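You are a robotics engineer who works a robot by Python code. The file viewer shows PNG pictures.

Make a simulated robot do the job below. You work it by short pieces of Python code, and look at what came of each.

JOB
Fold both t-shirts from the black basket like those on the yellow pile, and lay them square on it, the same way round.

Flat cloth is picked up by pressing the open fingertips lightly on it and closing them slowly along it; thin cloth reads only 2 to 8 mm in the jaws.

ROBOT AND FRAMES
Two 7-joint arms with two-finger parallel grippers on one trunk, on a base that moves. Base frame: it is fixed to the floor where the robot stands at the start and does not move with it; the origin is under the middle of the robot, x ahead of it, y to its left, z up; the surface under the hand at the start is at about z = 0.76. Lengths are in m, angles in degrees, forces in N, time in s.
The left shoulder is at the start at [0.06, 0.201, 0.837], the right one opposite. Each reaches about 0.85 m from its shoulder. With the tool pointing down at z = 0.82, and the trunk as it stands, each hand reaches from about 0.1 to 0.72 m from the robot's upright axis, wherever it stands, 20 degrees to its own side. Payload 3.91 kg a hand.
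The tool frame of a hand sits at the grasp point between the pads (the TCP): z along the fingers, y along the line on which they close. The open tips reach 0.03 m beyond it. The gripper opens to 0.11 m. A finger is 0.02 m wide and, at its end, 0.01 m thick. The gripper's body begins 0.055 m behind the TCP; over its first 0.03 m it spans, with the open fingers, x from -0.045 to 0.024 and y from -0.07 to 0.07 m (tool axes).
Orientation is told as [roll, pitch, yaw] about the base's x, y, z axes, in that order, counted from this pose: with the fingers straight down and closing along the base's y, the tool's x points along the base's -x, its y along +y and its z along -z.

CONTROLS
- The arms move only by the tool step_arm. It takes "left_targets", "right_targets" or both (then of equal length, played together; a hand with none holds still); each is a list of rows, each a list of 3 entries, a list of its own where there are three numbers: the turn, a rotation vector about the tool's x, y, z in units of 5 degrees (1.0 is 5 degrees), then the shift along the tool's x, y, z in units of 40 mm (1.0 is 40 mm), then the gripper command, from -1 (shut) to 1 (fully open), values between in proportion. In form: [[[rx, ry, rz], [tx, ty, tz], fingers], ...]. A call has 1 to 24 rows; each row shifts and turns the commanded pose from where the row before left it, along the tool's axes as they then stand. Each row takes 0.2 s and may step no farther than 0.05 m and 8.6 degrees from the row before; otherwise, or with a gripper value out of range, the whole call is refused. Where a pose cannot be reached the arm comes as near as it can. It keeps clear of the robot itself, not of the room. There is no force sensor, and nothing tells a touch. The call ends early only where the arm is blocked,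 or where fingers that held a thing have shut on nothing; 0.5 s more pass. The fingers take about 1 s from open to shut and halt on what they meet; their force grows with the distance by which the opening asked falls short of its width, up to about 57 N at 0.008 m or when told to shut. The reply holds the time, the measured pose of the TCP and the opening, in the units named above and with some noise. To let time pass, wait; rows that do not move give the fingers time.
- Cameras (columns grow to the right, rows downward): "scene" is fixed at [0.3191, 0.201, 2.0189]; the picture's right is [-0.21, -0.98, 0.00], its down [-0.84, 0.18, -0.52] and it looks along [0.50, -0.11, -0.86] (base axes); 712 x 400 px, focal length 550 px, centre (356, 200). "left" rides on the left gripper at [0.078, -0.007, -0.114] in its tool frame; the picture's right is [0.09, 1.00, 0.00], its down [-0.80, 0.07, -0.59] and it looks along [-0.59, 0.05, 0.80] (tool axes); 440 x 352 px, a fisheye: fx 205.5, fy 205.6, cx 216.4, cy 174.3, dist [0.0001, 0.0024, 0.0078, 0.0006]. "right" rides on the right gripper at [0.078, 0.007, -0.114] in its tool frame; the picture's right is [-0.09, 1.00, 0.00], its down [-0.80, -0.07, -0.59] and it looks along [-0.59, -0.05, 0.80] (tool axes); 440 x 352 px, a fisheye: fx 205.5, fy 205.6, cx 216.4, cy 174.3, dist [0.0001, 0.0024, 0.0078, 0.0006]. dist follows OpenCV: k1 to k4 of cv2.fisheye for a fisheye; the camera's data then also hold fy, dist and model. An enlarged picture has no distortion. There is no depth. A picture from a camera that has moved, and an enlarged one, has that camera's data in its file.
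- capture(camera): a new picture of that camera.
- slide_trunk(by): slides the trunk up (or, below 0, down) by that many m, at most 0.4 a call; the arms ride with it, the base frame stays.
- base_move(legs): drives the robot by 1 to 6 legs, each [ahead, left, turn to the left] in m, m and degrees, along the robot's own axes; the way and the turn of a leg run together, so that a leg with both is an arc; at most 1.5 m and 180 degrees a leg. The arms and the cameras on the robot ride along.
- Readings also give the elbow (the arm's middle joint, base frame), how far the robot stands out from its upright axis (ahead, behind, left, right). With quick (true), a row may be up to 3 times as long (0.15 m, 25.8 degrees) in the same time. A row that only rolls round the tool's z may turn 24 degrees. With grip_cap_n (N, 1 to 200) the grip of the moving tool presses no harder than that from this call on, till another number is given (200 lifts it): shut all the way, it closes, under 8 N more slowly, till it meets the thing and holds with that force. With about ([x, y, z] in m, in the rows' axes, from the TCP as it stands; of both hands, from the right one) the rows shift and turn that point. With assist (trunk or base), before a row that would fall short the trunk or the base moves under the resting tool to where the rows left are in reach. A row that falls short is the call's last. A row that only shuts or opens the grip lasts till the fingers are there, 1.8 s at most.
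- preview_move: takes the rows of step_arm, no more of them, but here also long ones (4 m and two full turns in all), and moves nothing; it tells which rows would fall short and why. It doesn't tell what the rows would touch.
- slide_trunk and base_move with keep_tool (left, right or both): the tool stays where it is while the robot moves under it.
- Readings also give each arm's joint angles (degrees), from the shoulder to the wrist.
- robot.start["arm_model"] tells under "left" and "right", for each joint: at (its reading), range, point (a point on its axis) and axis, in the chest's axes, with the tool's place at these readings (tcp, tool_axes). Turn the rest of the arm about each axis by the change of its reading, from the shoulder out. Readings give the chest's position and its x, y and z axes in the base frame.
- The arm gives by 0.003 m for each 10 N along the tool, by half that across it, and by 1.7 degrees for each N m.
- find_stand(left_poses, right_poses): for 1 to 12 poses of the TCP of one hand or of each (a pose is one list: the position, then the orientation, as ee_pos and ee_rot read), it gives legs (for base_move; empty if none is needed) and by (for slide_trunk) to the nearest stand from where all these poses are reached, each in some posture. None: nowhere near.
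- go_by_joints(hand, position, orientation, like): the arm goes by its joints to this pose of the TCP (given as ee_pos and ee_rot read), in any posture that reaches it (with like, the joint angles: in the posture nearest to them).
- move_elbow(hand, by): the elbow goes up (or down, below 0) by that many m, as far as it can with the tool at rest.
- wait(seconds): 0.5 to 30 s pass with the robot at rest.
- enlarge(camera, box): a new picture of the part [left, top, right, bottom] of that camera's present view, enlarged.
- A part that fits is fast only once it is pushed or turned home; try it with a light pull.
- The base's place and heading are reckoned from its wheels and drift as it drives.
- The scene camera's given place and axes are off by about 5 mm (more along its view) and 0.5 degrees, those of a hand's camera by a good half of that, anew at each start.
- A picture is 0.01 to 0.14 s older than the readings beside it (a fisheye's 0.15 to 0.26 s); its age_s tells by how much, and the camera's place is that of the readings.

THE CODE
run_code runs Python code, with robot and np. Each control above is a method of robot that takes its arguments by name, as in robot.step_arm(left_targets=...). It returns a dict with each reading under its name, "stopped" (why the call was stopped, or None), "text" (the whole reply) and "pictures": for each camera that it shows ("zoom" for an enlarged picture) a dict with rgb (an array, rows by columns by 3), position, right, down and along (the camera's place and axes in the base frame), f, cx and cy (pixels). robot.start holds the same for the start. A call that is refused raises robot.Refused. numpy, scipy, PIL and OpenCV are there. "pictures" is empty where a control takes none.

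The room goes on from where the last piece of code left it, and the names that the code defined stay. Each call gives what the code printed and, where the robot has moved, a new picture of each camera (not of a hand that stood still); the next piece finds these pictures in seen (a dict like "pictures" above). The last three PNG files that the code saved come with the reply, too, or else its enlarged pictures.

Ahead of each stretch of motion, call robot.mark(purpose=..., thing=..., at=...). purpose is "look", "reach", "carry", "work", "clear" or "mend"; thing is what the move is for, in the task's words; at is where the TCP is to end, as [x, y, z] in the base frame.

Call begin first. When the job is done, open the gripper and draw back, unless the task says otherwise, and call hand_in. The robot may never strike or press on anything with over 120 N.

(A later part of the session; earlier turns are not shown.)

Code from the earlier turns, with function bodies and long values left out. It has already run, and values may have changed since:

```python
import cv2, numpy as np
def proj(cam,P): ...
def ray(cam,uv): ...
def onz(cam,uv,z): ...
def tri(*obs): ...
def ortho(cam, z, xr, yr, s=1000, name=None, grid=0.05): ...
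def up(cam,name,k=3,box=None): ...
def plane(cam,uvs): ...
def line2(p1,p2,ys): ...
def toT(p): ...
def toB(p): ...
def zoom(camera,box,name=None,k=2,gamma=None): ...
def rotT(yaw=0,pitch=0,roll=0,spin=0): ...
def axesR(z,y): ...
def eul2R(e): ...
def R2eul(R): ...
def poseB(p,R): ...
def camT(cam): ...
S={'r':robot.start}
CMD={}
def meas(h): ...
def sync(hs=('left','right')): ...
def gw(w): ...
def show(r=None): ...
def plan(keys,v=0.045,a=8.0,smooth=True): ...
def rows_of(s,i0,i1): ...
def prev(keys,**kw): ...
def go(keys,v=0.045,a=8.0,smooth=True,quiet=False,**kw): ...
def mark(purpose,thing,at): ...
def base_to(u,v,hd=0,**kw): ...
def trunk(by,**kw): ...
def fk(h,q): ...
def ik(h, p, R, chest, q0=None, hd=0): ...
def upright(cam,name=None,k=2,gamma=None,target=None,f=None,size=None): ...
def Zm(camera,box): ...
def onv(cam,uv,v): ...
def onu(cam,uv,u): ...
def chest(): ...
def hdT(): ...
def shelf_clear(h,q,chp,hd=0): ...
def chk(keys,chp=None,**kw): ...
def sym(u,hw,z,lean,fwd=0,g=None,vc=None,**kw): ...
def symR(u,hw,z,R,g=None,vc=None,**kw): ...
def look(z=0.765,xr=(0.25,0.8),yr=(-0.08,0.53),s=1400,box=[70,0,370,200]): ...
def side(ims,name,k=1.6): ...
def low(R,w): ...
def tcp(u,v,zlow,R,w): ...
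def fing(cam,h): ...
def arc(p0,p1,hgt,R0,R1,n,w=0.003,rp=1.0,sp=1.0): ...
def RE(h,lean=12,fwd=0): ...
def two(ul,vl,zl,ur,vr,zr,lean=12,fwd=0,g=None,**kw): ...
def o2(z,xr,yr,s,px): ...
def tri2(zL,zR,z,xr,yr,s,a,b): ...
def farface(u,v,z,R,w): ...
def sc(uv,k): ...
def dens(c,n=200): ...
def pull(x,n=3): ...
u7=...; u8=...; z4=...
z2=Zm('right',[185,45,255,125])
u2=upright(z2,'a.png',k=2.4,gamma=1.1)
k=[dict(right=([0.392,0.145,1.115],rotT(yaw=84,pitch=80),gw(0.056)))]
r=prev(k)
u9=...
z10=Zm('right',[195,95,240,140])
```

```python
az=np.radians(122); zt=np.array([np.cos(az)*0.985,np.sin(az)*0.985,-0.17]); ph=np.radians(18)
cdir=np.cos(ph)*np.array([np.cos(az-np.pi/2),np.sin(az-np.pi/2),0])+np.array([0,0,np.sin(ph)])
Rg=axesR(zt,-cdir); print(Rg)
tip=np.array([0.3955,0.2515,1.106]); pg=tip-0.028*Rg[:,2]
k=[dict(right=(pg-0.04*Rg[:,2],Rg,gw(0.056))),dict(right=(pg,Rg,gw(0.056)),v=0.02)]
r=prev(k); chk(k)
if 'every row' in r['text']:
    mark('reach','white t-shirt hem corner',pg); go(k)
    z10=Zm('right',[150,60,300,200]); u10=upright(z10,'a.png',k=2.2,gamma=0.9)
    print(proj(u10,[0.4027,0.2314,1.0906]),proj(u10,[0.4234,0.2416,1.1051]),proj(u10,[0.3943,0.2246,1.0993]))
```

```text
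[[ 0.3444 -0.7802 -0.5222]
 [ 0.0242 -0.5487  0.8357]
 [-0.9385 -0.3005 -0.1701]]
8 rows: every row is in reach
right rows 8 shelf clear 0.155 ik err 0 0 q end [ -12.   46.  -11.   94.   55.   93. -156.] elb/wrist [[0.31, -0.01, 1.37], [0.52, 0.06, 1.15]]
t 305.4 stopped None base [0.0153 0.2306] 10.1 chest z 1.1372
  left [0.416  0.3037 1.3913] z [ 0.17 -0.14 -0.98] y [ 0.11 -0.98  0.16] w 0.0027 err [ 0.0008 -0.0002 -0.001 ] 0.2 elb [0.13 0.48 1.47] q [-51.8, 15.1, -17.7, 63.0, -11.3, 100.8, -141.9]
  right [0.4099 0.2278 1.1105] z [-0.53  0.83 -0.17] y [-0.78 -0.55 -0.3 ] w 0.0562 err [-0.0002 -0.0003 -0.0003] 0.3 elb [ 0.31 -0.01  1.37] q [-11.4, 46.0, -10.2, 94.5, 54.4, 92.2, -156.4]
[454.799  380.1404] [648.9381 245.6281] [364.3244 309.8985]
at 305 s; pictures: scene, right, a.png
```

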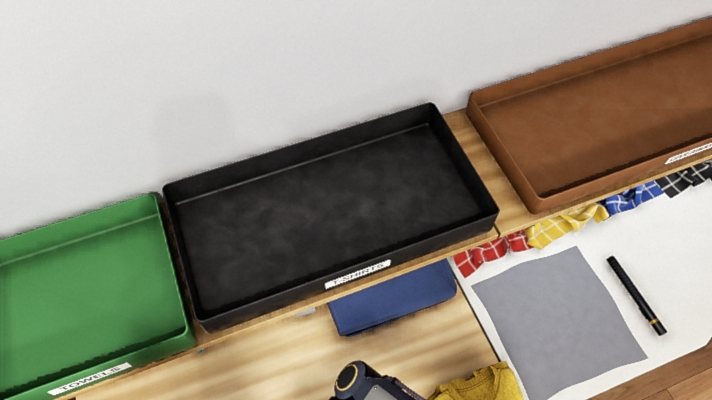

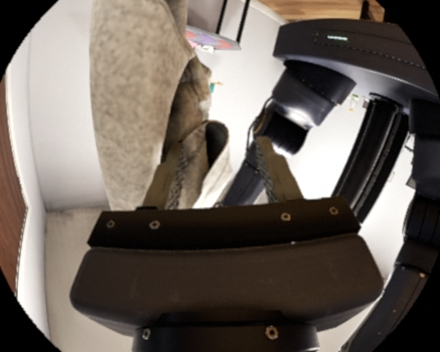

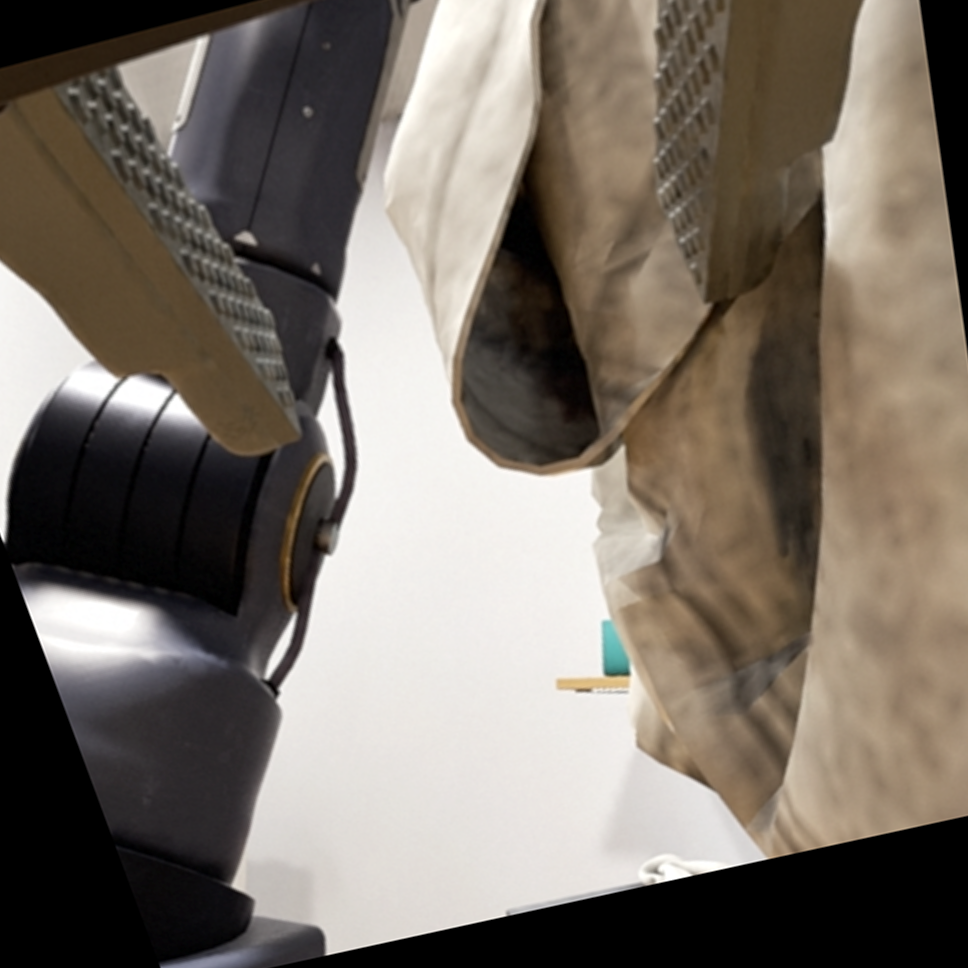

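```python
pb=pg-0.032*Rg[:,2]+0.007*cdir
go([dict(right=(pg-0.02*Rg[:,2],Rg,None)),dict(right=(pb,Rg,gw(0.068)),n=2)],v=0.02)
S['r']=robot.wait(seconds=0.6)
z10=Zm('right',[150,60,300,200]); u10=upright(z10,'a.png',k=2.2,gamma=0.9)
print(proj(u10,[0.4027,0.2314,1.0906]),proj(u10,[0.4234,0.2416,1.1051]),proj(u10,[0.3943,0.2246,1.0993]))
```

```text
t 308.2 stopped None base [0.0153 0.2306] 10.1 chest z 1.1372
  left [0.4159 0.3036 1.3913] z [ 0.17 -0.14 -0.98] y [ 0.11 -0.98  0.16] w 0.0027 err [ 0.0008 -0.0003 -0.001 ] 0.2 elb [0.13 0.48 1.47] q [-51.8, 15.1, -17.7, 63.0, -11.3, 100.8, -141.9]
  right [0.432  0.2042 1.1182] z [-0.52  0.84 -0.17] y [-0.78 -0.55 -0.3 ] w 0.0682 err [-0.0005 -0.0007 -0.0002] 0.1 elb [ 0.32 -0.02  1.37] q [-8.7, 46.5, -10.6, 89.4, 52.8, 96.5, -154.1]
[446.1708 495.7357] [605.1311 387.4422] [371.6979 436.5994]
at 309 s; pictures: scene, right, a.png
```

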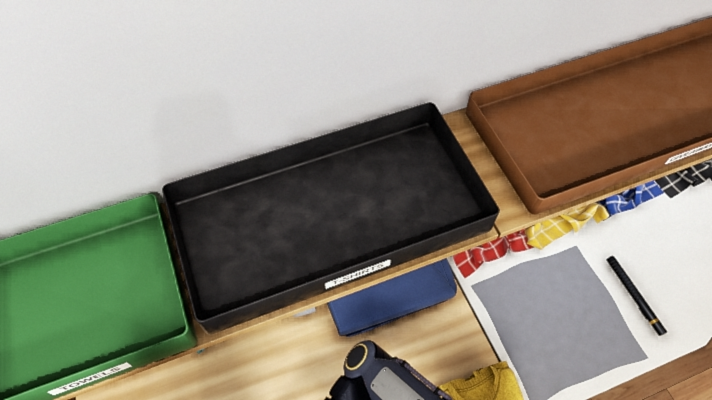

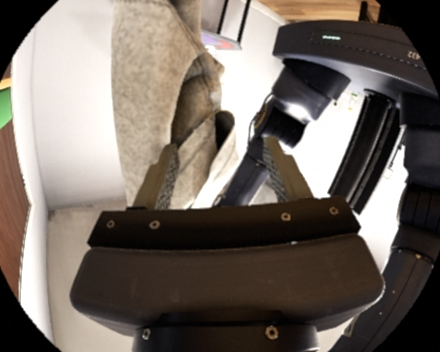

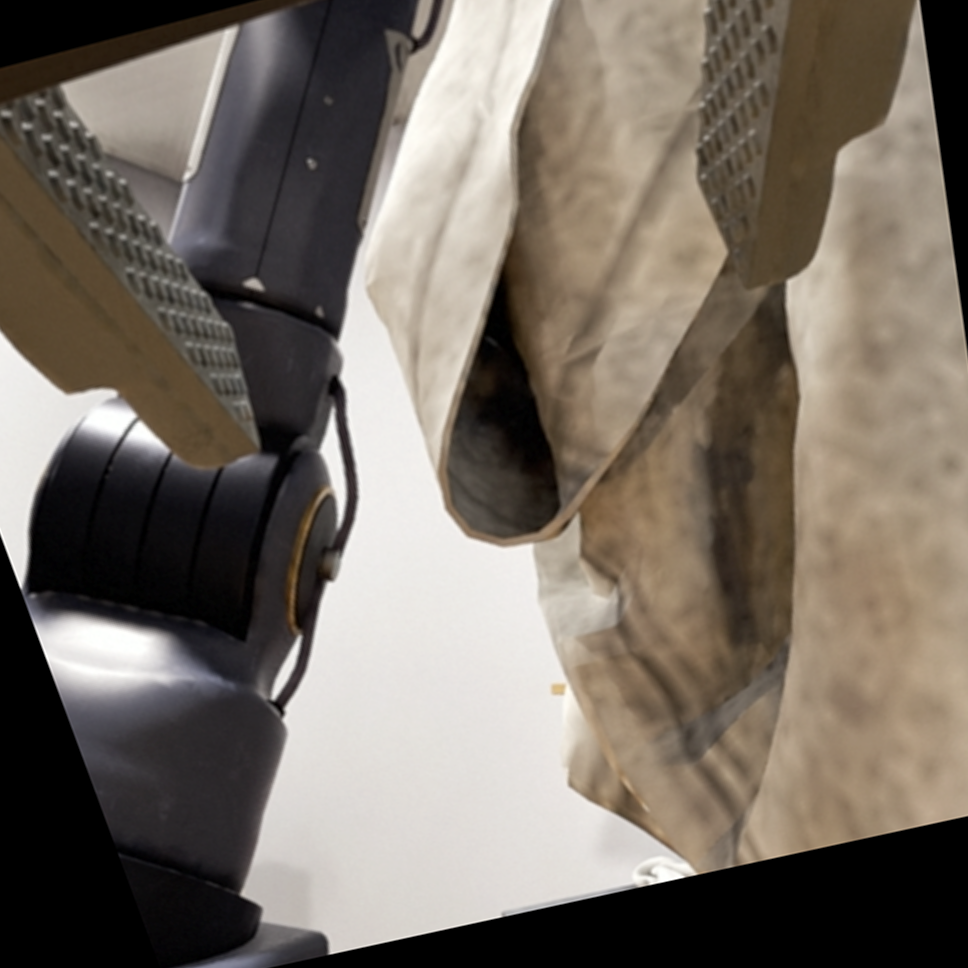

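```python
for nm,a,b,c in[('bottom',(445,640),(605,512),(510,545)),('kink l',(378,578),(540,425),(441,470)),('kink r',(605,530),(750,410),(637,425)),('seam kink',(560,835),(667,770),(675,752)),('inner',(520,432),(660,320),(565,372)),('crease',(203,310),(333,157),(368,275))]:
    print(nm,tri((u2,a),(u9,b),(u10,c)))
p,Rm_=meas('right')
for s in(-1,1):
    for x in(-.01,.01):
        q=p+Rm_@np.array([x,s*0.0341,0.03]); print(q,proj(u10,q))
```

```text
bottom (array([0.4034, 0.2444, 1.089 ]), [0.003342478343913304, 0.0036132444528873793, 0.004151824701127832])
kink l (array([0.3947, 0.2382, 1.099 ]), [0.00282619460063371, 0.00324872182620765, 0.002598062835165975])
kink r (array([0.4241, 0.2485, 1.1041]), [0.002217712748312684, 0.002468076978821063, 0.0031770029432679294])
seam kink (array([0.4174, 0.268 , 1.058 ]), [0.002543592585337216, 0.0016370868693427055, 0.003805072655053847])
inner (array([0.412 , 0.2487, 1.116 ]), [0.003435216892704631, 0.0027088111767770927, 0.004749543583335432])
crease (array([0.3698, 0.2462, 1.1364]), [0.002258921921745487, 0.001892071517198103, 0.0006439856939934342])
[0.4394 0.248  1.133 ] [721.2573 185.4593]
[0.4462 0.2485 1.1142] [774.2013 303.1058]
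[0.3861 0.2106 1.1125] [262.1926 336.7634]
[0.393  0.2111 1.0938] [293.1879 460.4862]
at 309 s; pictures: none, as the robot has not moved
```

```python
az=np.radians(113); zt=np.array([np.cos(az)*0.99,np.sin(az)*0.99,-0.12]); ph=np.radians(8)
cdir=np.cos(ph)*np.array([np.cos(az-np.pi/2),np.sin(az-np.pi/2),0])+np.array([0,0,np.sin(ph)])
Rg=axesR(zt,-cdir)
tip=np.array([0.398,0.269,1.096]); pg=tip-0.028*Rg[:,2]
k=[dict(right=(pg-0.036*Rg[:,2],Rg,gw(0.064)),n=2),dict(right=(pg-0.016*Rg[:,2],Rg,gw(0.064)),n=2)]
go(k)
z10=Zm('right',[150,60,300,200]); u10=upright(z10,'a.png',k=2.2,gamma=0.9)
print(proj(u10,[0.4034,0.2444,1.089]),proj(u10,[0.4241,0.2485,1.1041]),proj(u10,[0.3947,0.2382,1.099]))
```

```text
t 311.1 stopped None base [0.0153 0.2306] 10.1 chest z 1.1369
  left [0.4159 0.3039 1.3913] z [ 0.17 -0.14 -0.98] y [ 0.11 -0.98  0.16] w 0.0027 err [ 0.0007 -0.     -0.001 ] 0.2 elb [0.13 0.48 1.47] q [-51.8, 15.2, -17.7, 62.9, -11.3, 100.8, -141.9]
  right [0.4148 0.2292 1.1011] z [-0.39  0.91 -0.12] y [-0.91 -0.4  -0.13] w 0.0652 err [-0.0002  0.0004 -0.0002] 0.2 elb [ 0.31 -0.02  1.37] q [-10.3, 45.5, -11.8, 100.0, 62.0, 88.0, -150.7]
[500.0446 358.1516] [661.2293 228.9774] [417.6055 280.6898]
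at 311 s; pictures: scene, right, a.png
```

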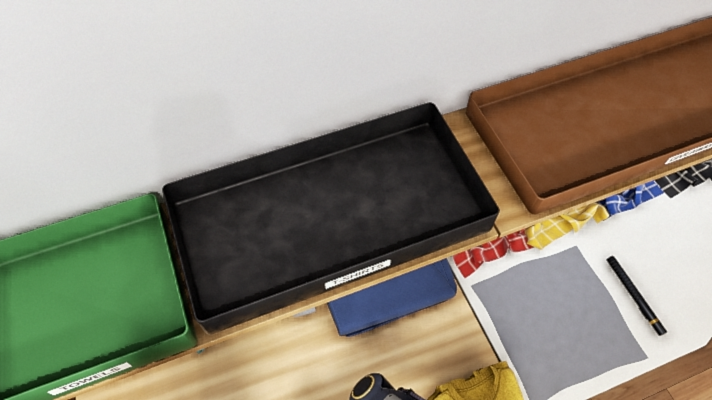

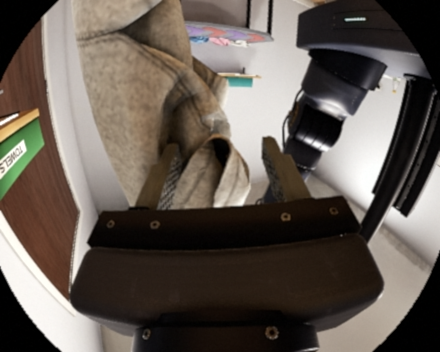

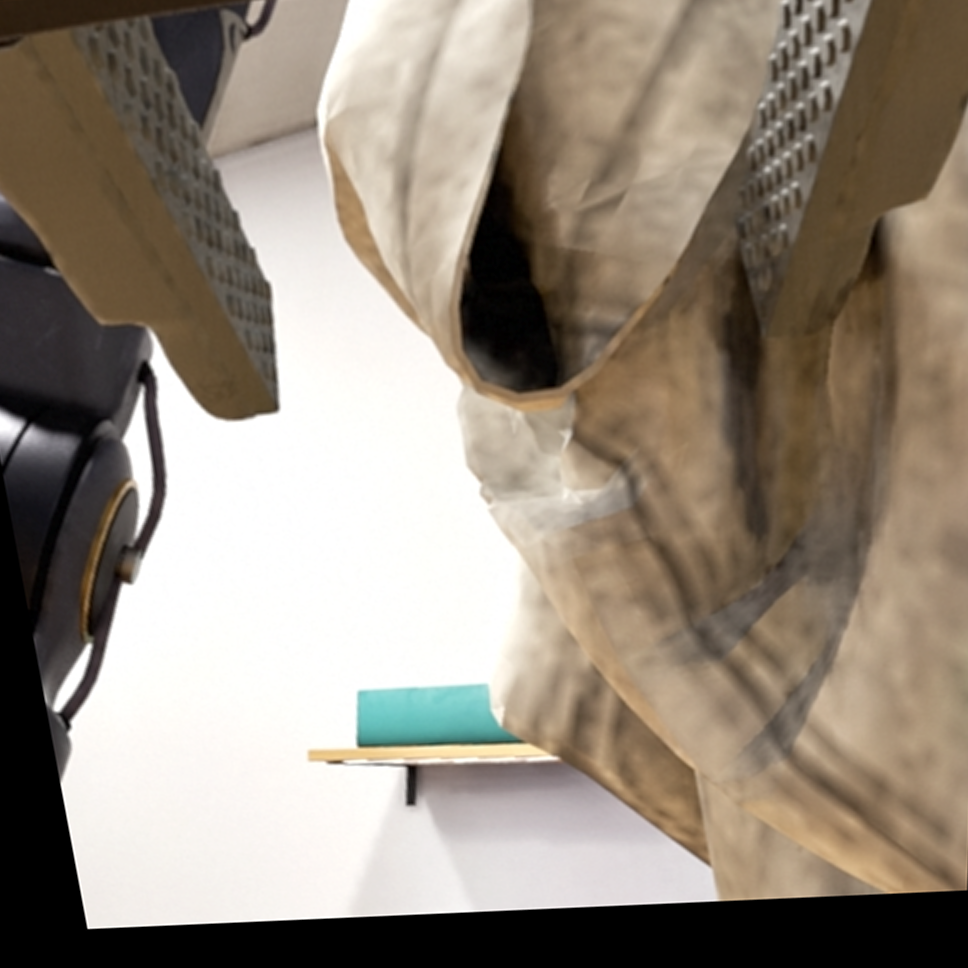

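```python
u10a=u10
pg2=pg+0.005*Rg[:,2]+np.array([0,0,0.001])
go([dict(right=(pg2,Rg,gw(0.062)),n=3)])
z10=Zm('right',[150,80,300,208]); u10=upright(z10,'a.png',k=2.2,gamma=0.9)
print(proj(u10,[0.4034,0.2444,1.089]),proj(u10,[0.4241,0.2485,1.1041]),proj(u10,[0.3947,0.2382,1.099]))
print(tri((u2,(445,640)),(u9,(605,512)),(u10a,(530,398))))
```

```text
t 312.7 stopped None base [0.0153 0.2306] 10.1 chest z 1.1369
  left [0.416  0.3037 1.3913] z [ 0.17 -0.14 -0.98] y [ 0.11 -0.98  0.16] w 0.0027 err [ 0.0008 -0.0002 -0.001 ] 0.2 elb [0.13 0.48 1.47] q [-51.8, 15.1, -17.7, 62.9, -11.3, 100.8, -141.9]
  right [0.4065 0.2479 1.0995] z [-0.39  0.91 -0.12] y [-0.9  -0.4  -0.13] w 0.0621 err [-0.0004 -0.0001 -0.0003] 0.2 elb [ 0.31 -0.01  1.38] q [-11.8, 45.9, -10.5, 101.6, 63.6, 85.4, -151.2]
[496.5783 378.7923] [680.8367 230.8791] [401.9349 291.8424]
(array([0.4037, 0.2525, 1.0897]), [0.003356337189450179, 0.004682477761479263, 0.003462336639082333])
at 313 s; pictures: scene, right, a.png
```

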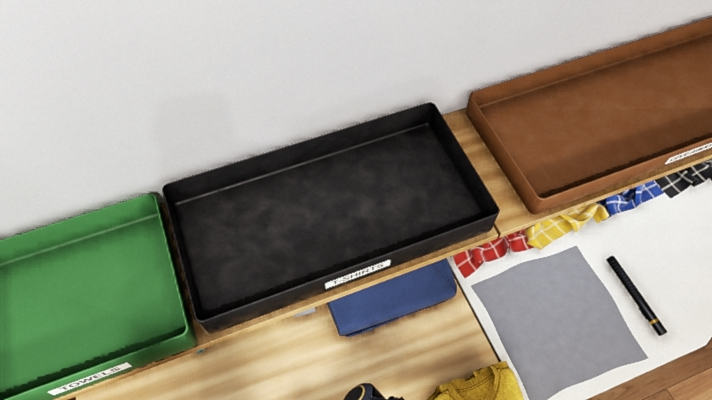

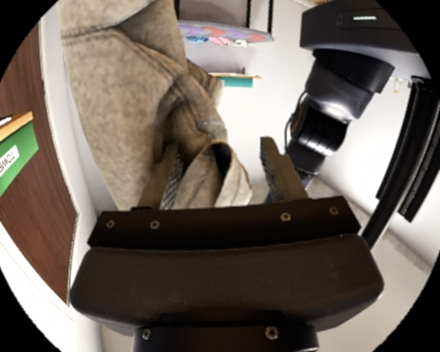

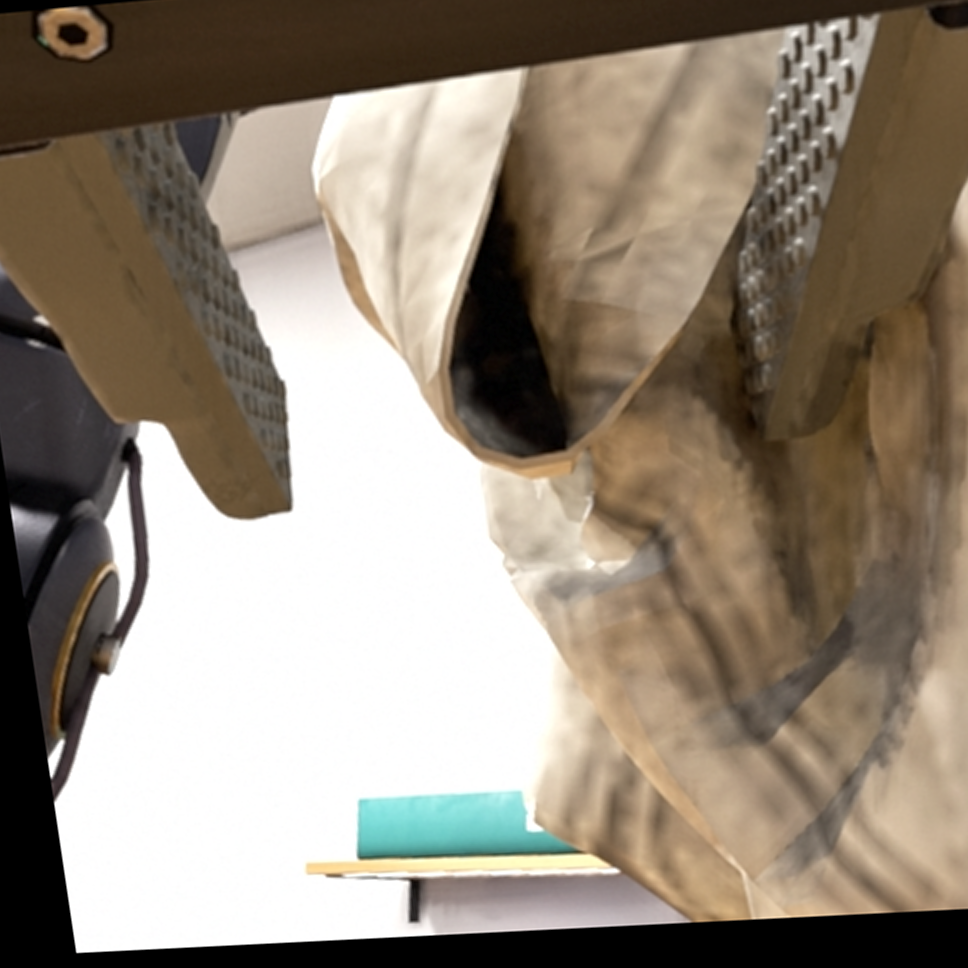

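```python
p,Rm_=meas('right')
for z_ in(1.087,1.0895,1.092): print(Rm_.T@(onz(u10,(535+28,465+10),z_)-p))
go([dict(right=(pg2+0.005*Rg[:,2]+0.002*cdir,Rg,gw(0.03)),n=3),dict(right=(None,None,-1),n=3),dict(right=(None,None,-1),n=2)])
z10=Zm('right',[150,80,300,208]); u10=upright(z10,'a.png',k=2.2,gamma=0.9)
```

```text
[ 0.0099 -0.0013  0.0253]
[ 0.0066 -0.0017  0.0318]
[ 0.0033 -0.0021  0.0384]
t 330.4 stopped None base [0.0153 0.2306] 10.1 chest z 1.1369
  left [0.416  0.3037 1.3913] z [ 0.17 -0.14 -0.98] y [ 0.11 -0.98  0.16] w 0.0027 err [ 0.0008 -0.0002 -0.001 ] 0.2 elb [0.13 0.48 1.47] q [-51.8, 15.1, -17.7, 62.9, -11.3, 100.8, -141.9]
  right [0.4068 0.2537 1.0995] z [-0.39  0.91 -0.12] y [-0.9  -0.4  -0.14] w 0.0041 err [0.     0.0003 0.0001] 0.2 elb [ 0.31 -0.01  1.38] q [-12.3, 46.0, -10.1, 101.5, 64.0, 84.6, -150.9]
at 330 s; pictures: scene, right, a.png
```

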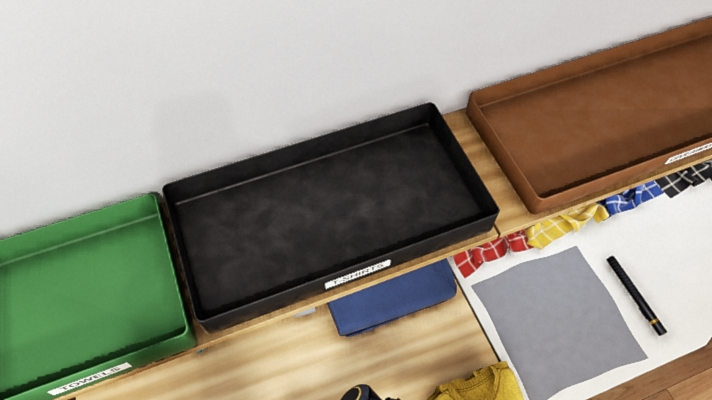

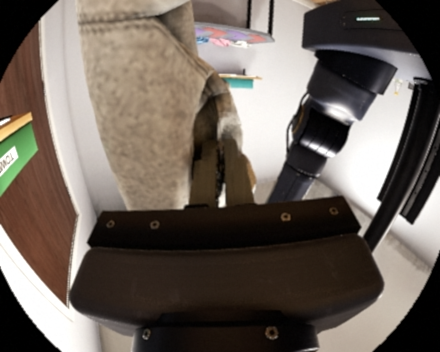

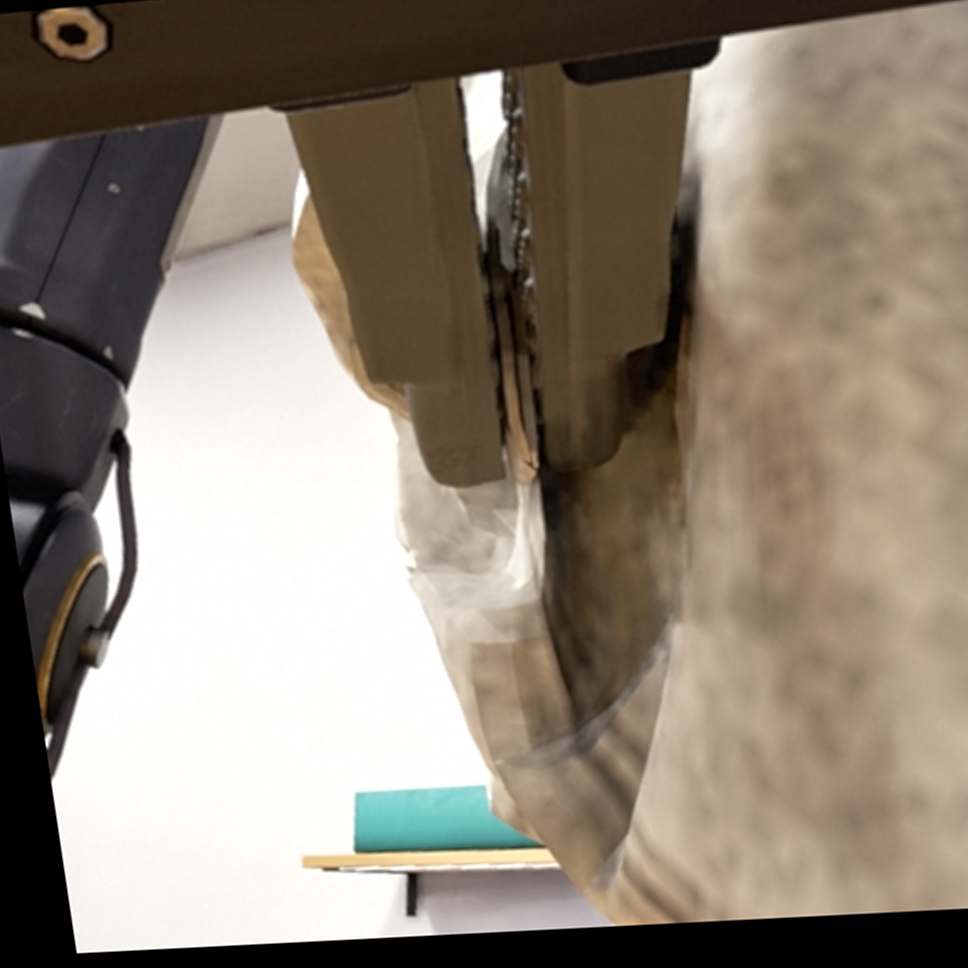

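```python
print(S['r']['text'][:600])
z11=Zm('right',[200,115,245,185]); u11=upright(z11,'a.png',k=2.2,gamma=0.6)
z4=zoom('left',[160,50,280,170],'b.png',k=2.2,gamma=0.9)
```

```text
t: 330.4
left_ee_pos: [0.3556, 0.3726, 1.3913]
left_ee_rot: [9.2, 8.9, -161.7]
left_width: 0.0027
left_joint angles: [-51.8, 15.1, -17.7, 62.9, -11.3, 100.8, -141.9]
left_elbow: [0.044, 0.491, 1.467]
right_ee_pos: [0.3555, 0.3217, 1.0995]
right_ee_rot: [-47.9, -79.5, 171.7]
right_width: 0.0041
right_joint angles: [-12.3, 46.0, -10.1, 101.5, 64.0, 84.6, -150.9]
right_elbow: [0.308, 0.05, 1.375]
right joints allow a turn about the tool's z of: [330.0, -20.0]
trunk travel left (down, up): [-0.582, 0.008]
robot x, y, heading: [-0.0258, 0.2297, 10.1]
stands out: [0.54, 0.29, 0.32, 0.29]
chest posit
at 330 s; pictures: a.png, b.png
```

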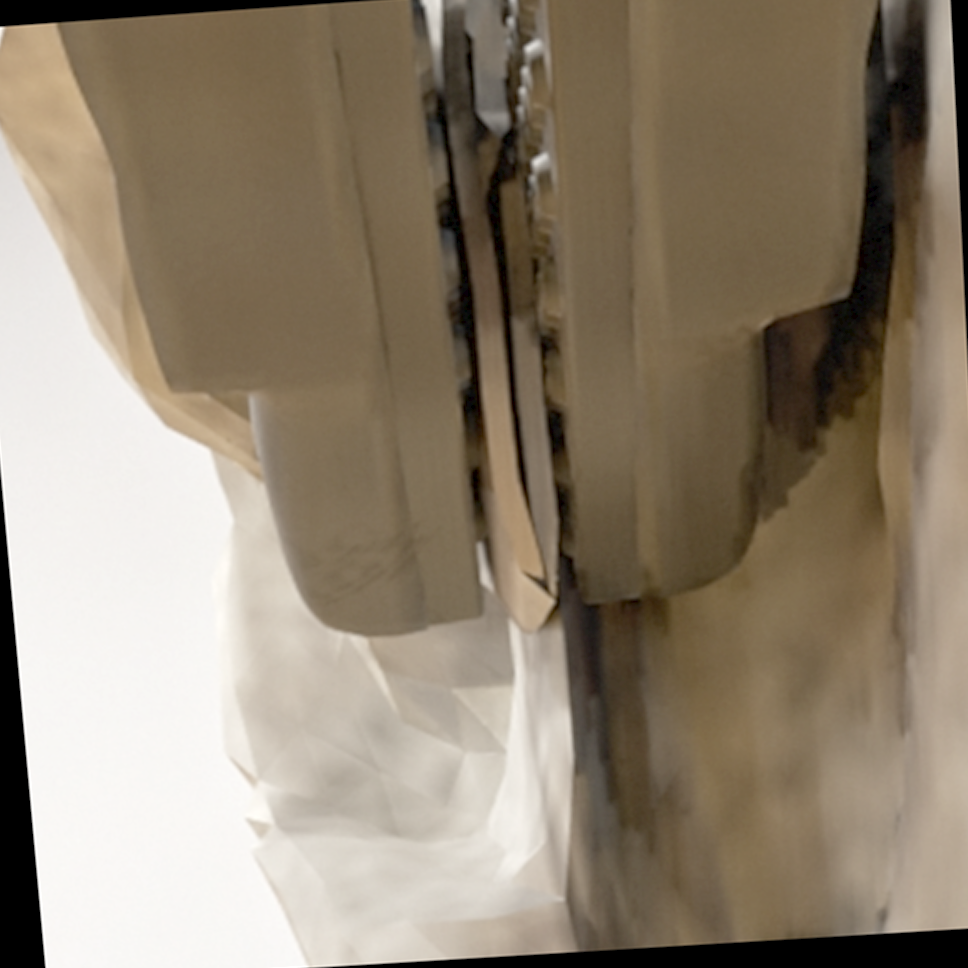

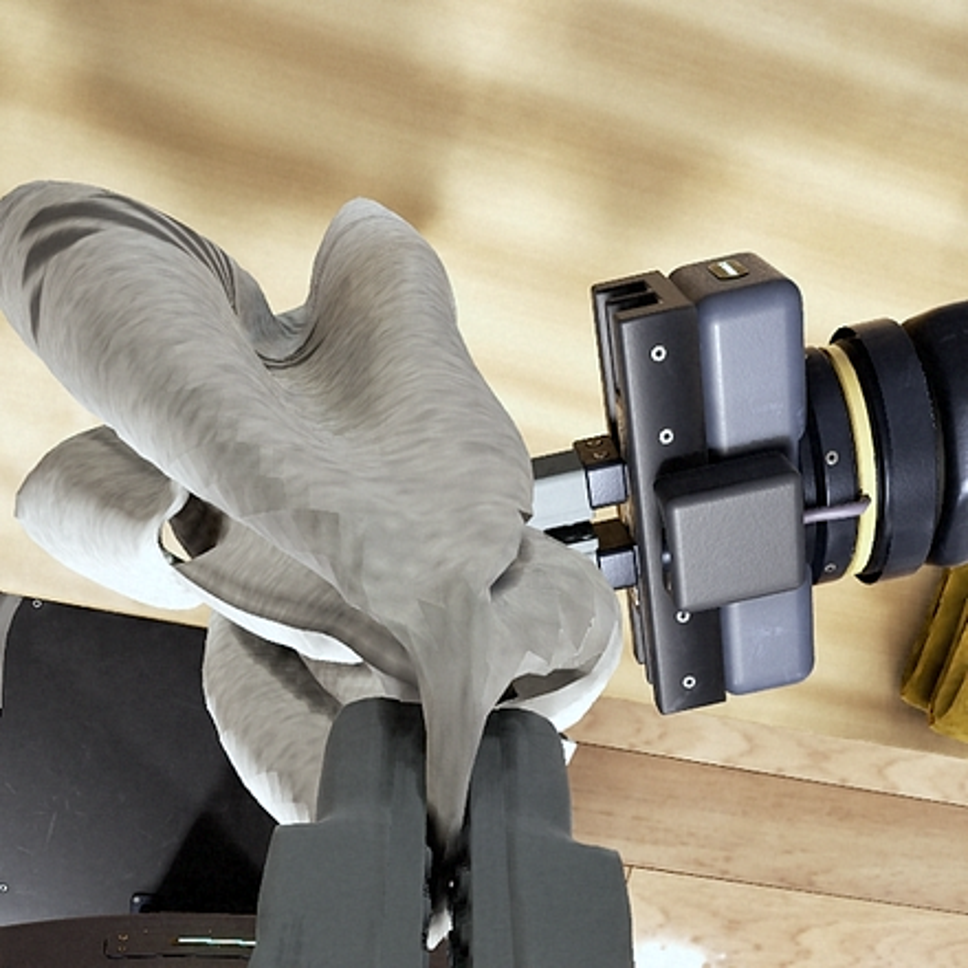

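```python
k=[dict(left=([0.42,0.355,1.35],rotT(yaw=-128,pitch=22),None),right=([0.41,0.18,1.18],rotT(yaw=100,pitch=62),None)),
   dict(left=([0.42,0.385,1.28],RE('left',42),None),right=([0.42,0.125,1.31],RE('right',35),None)),
   dict(left=([0.42,0.30,1.185],RE('left',62),None),right=([0.42,0.155,1.39],RE('right',15),None),sharp=True)]
k2=[dict(left=(None,None,gw(0.05)),n=3),dict(left=([0.42,0.345,1.185],RE('left',68),gw(0.056)),v=0.025),dict(left=([0.42,0.42,1.15],RE('left',79),gw(0.06)))]
o=plan(k); print([round(float(np.linalg.norm(o['left'][0][i]+0.025*o['left'][1][i][:,2]-o['right'][0][i]-0.025*o['right'][1][i][:,2])),3) for i in range(len(o['left'][0]))])
r=prev(k+k2)
if 'every row' in r['text']:
    mark('work','white t-shirt',[0.42,0.155,1.39]); ok=go(k,v=0.04)
    if ok:
        mark('clear','white t-shirt',[0.42,0.42,1.15]); go(k2)
        S['r']=robot.wait(seconds=0.8)
        z1=Zm('left',[120,0,320,200]); u1=upright(z1,'a.png',k=2.3,gamma=1.5)
        z4=zoom('right',[140,20,300,180],'b.png',k=2.2,gamma=1.1)
```

```text
[0.273, 0.259, 0.246, 0.236, 0.227, 0.221, 0.217, 0.213, 0.204, 0.198, 0.197, 0.203, 0.214, 0.221, 0.208, 0.206, 0.225]
23 rows: every row is in reach
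t 334.9 stopped None base [0.0153 0.2306] 10.1 chest z 1.1377
  left [0.421  0.3006 1.1841] z [-0.   -0.88 -0.47] y [ 1. -0.  0.] w 0.0027 err [ 0.001   0.0006 -0.0009] 0.4 elb [0.16 0.5  1.46] q [-27.2, 16.7, -32.2, 109.3, 54.1, 71.7, -119.7]
  right [0.4197 0.1552 1.3898] z [ 0.    0.26 -0.97] y [-1.  0. -0.] w 0.0041 err [-0.0003  0.0002 -0.0002] 0.1 elb [ 0.15 -0.01  1.46] q [-45.5, 19.3, -19.1, 57.0, 1.7, 107.0, -62.3]
t 338.2 stopped None base [0.0153 0.2306] 10.1 chest z 1.1376
  left [0.4216 0.4205 1.1495] z [-0.   -0.98 -0.19] y [ 1. -0.  0.] w 0.06 err [ 0.0016  0.0005 -0.0005] 0.3 elb [0.23 0.53 1.42] q [-2.4, 27.7, -35.9, 104.7, 59.6, 99.0, -142.9]
  right [0.4197 0.155  1.3902] z [ 0.    0.26 -0.97] y [-1.  0. -0.] w 0.0041 err [-0.0003  0.      0.0002] 0.1 elb [ 0.15 -0.01  1.46] q [-45.5, 19.3, -19.1, 57.0, 1.7, 107.1, -62.3]
at 340 s; pictures: scene, right, left, a.png, b.png
```

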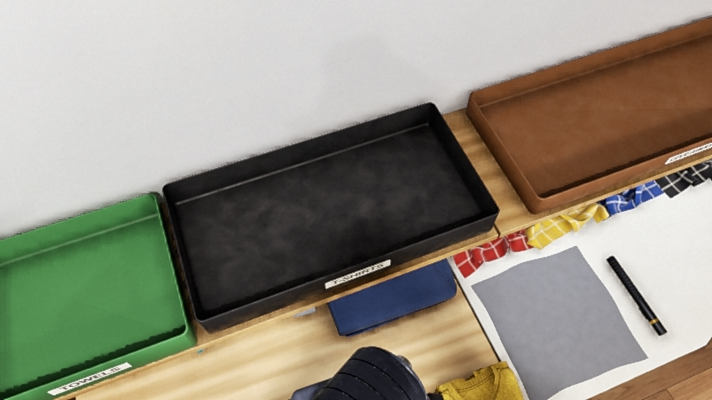

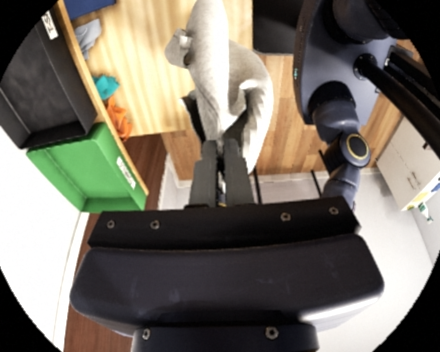

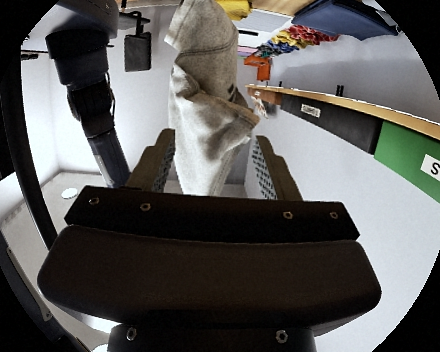

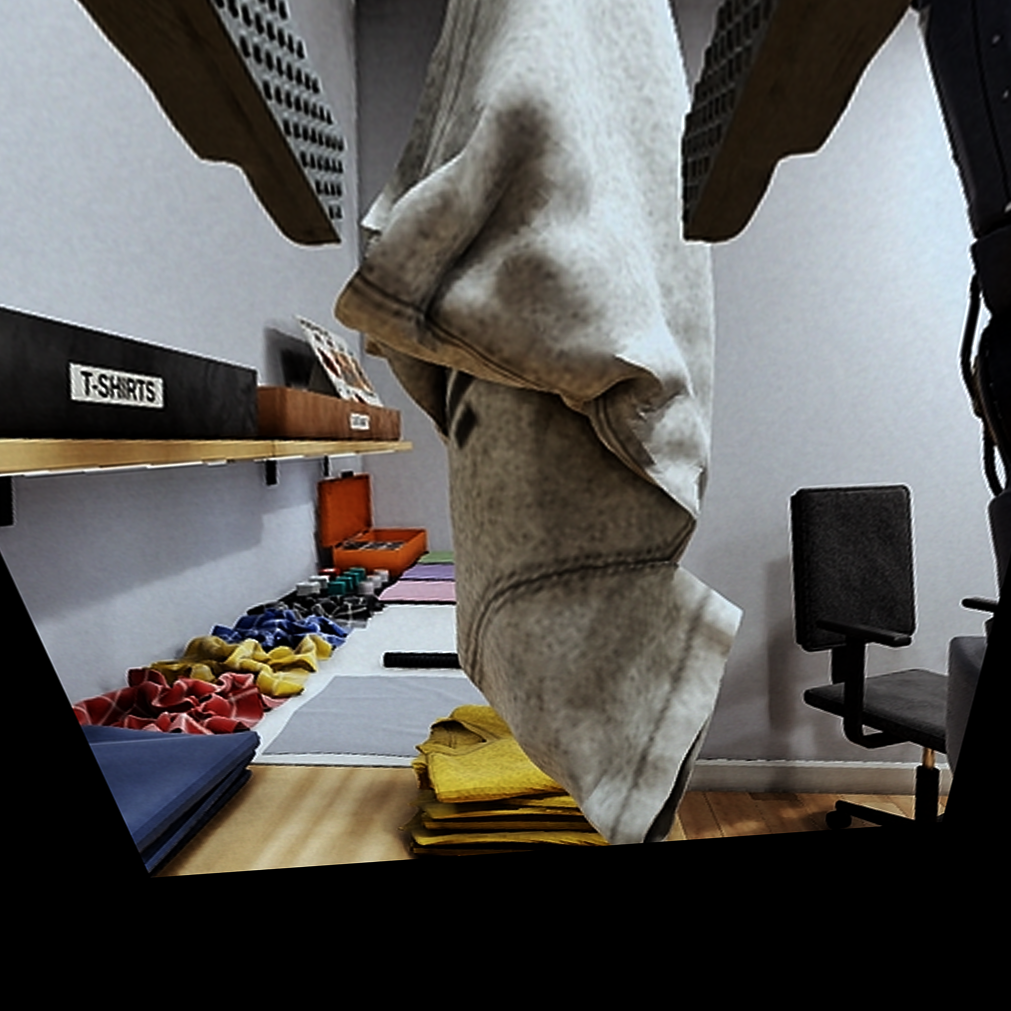

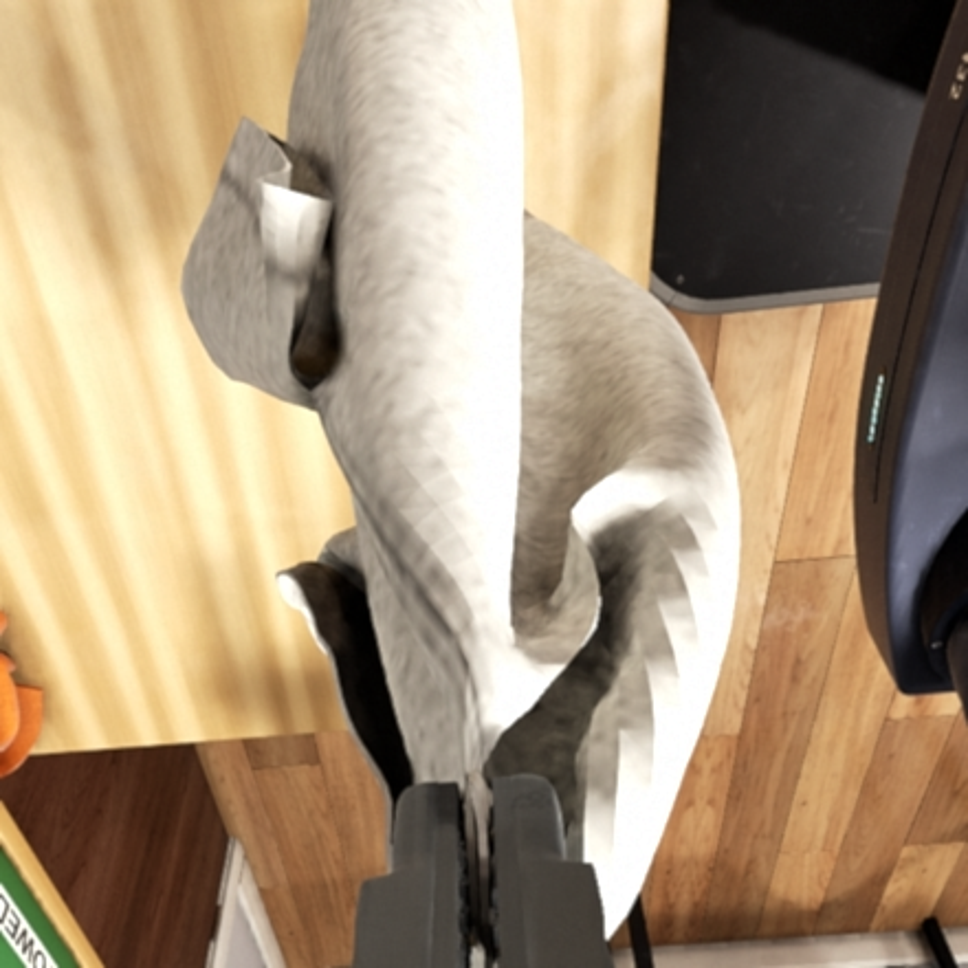

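```python
print(tri((camT(z4),(280/2.2,575/2.2)),(u1,(365,222))))
uA=u1; pA,RA=meas('right')
tipR=CMD['right'][0]+0.028*CMD['right'][1][:,2]
Rr=rotT(pitch=10,roll=8,spin=165)
k=[dict(right=(np.array([0.42,0.16,1.365])-0.028*Rr[:,2],Rr,None))]
r=prev(k)
if 'every row' in r['text']:
    mark('work','white t-shirt',k[0]['right'][0]); go(k,a=7)
    S['r']=robot.wait(seconds=0.8)
    z7=Zm('left',[130,10,310,200]); u7=upright(z7,'a.png',k=2.3,gamma=1.2)
    z4=zoom('right',[140,20,300,180],'b.png',k=2.2,gamma=1.1)
```

```text
(array([0.4818, 0.2182, 1.1795]), [0.0004078008416091156, 0.00040780084160915784])
10 rows: every row is in reach
t 342.7 stopped None base [0.0153 0.2306] 10.1 chest z 1.1371
  left [0.4219 0.4202 1.1491] z [-0.   -0.98 -0.19] y [ 1. -0.  0.] w 0.06 err [ 0.0019  0.0002 -0.0009] 0.3 elb [0.23 0.53 1.42] q [-2.4, 27.7, -35.9, 104.7, 59.7, 99.0, -142.8]
  right [0.4143 0.1558 1.3922] z [ 0.17  0.14 -0.98] y [-0.23 -0.96 -0.18] w 0.004 err [-0.0008 -0.0003 -0.0001] 0.2 elb [ 0.14 -0.03  1.47] q [-45.8, 15.1, -8.6, 62.7, -13.5, 101.2, -133.1]
at 344 s; pictures: scene, right, a.png, b.png
```

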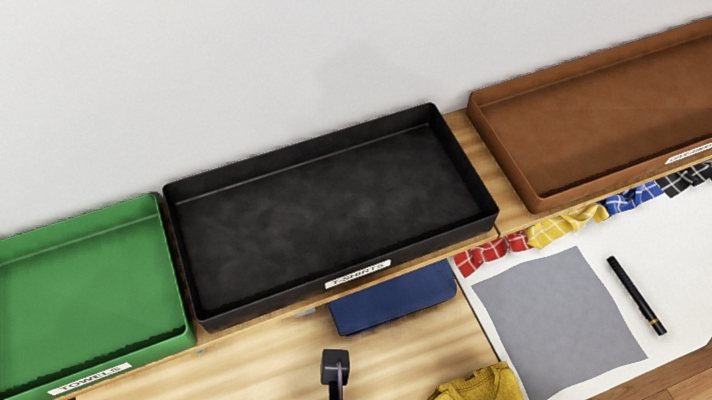

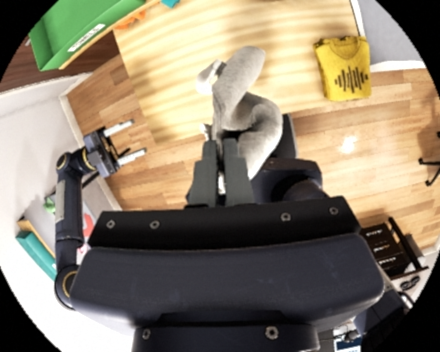

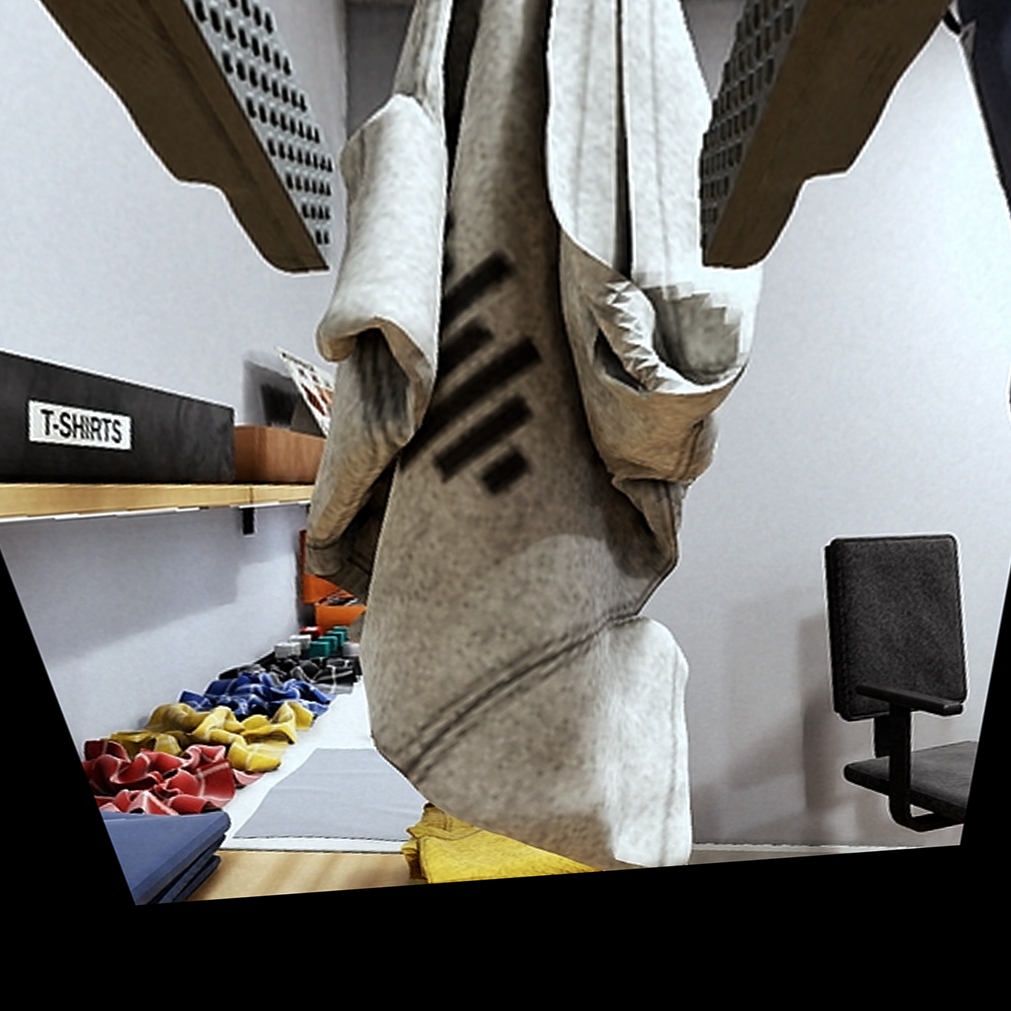

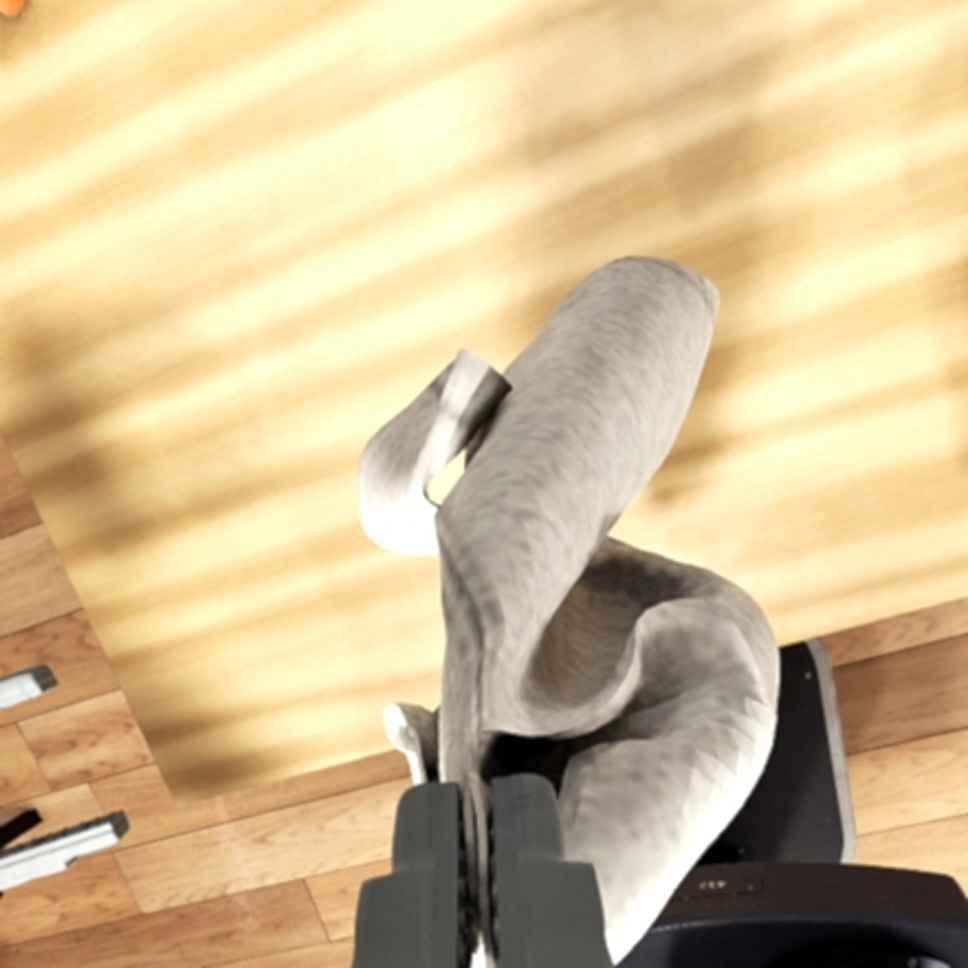

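```python
z2=Zm('left',[150,75,225,160]); u2=upright(z2,'a.png',k=2.4,gamma=1.2)
z3=Zm('left',[155,125,245,205]); u3=upright(z3,'b.png',k=2.2,gamma=1.3)
```

```text
at 345 s; pictures: a.png, b.png
```

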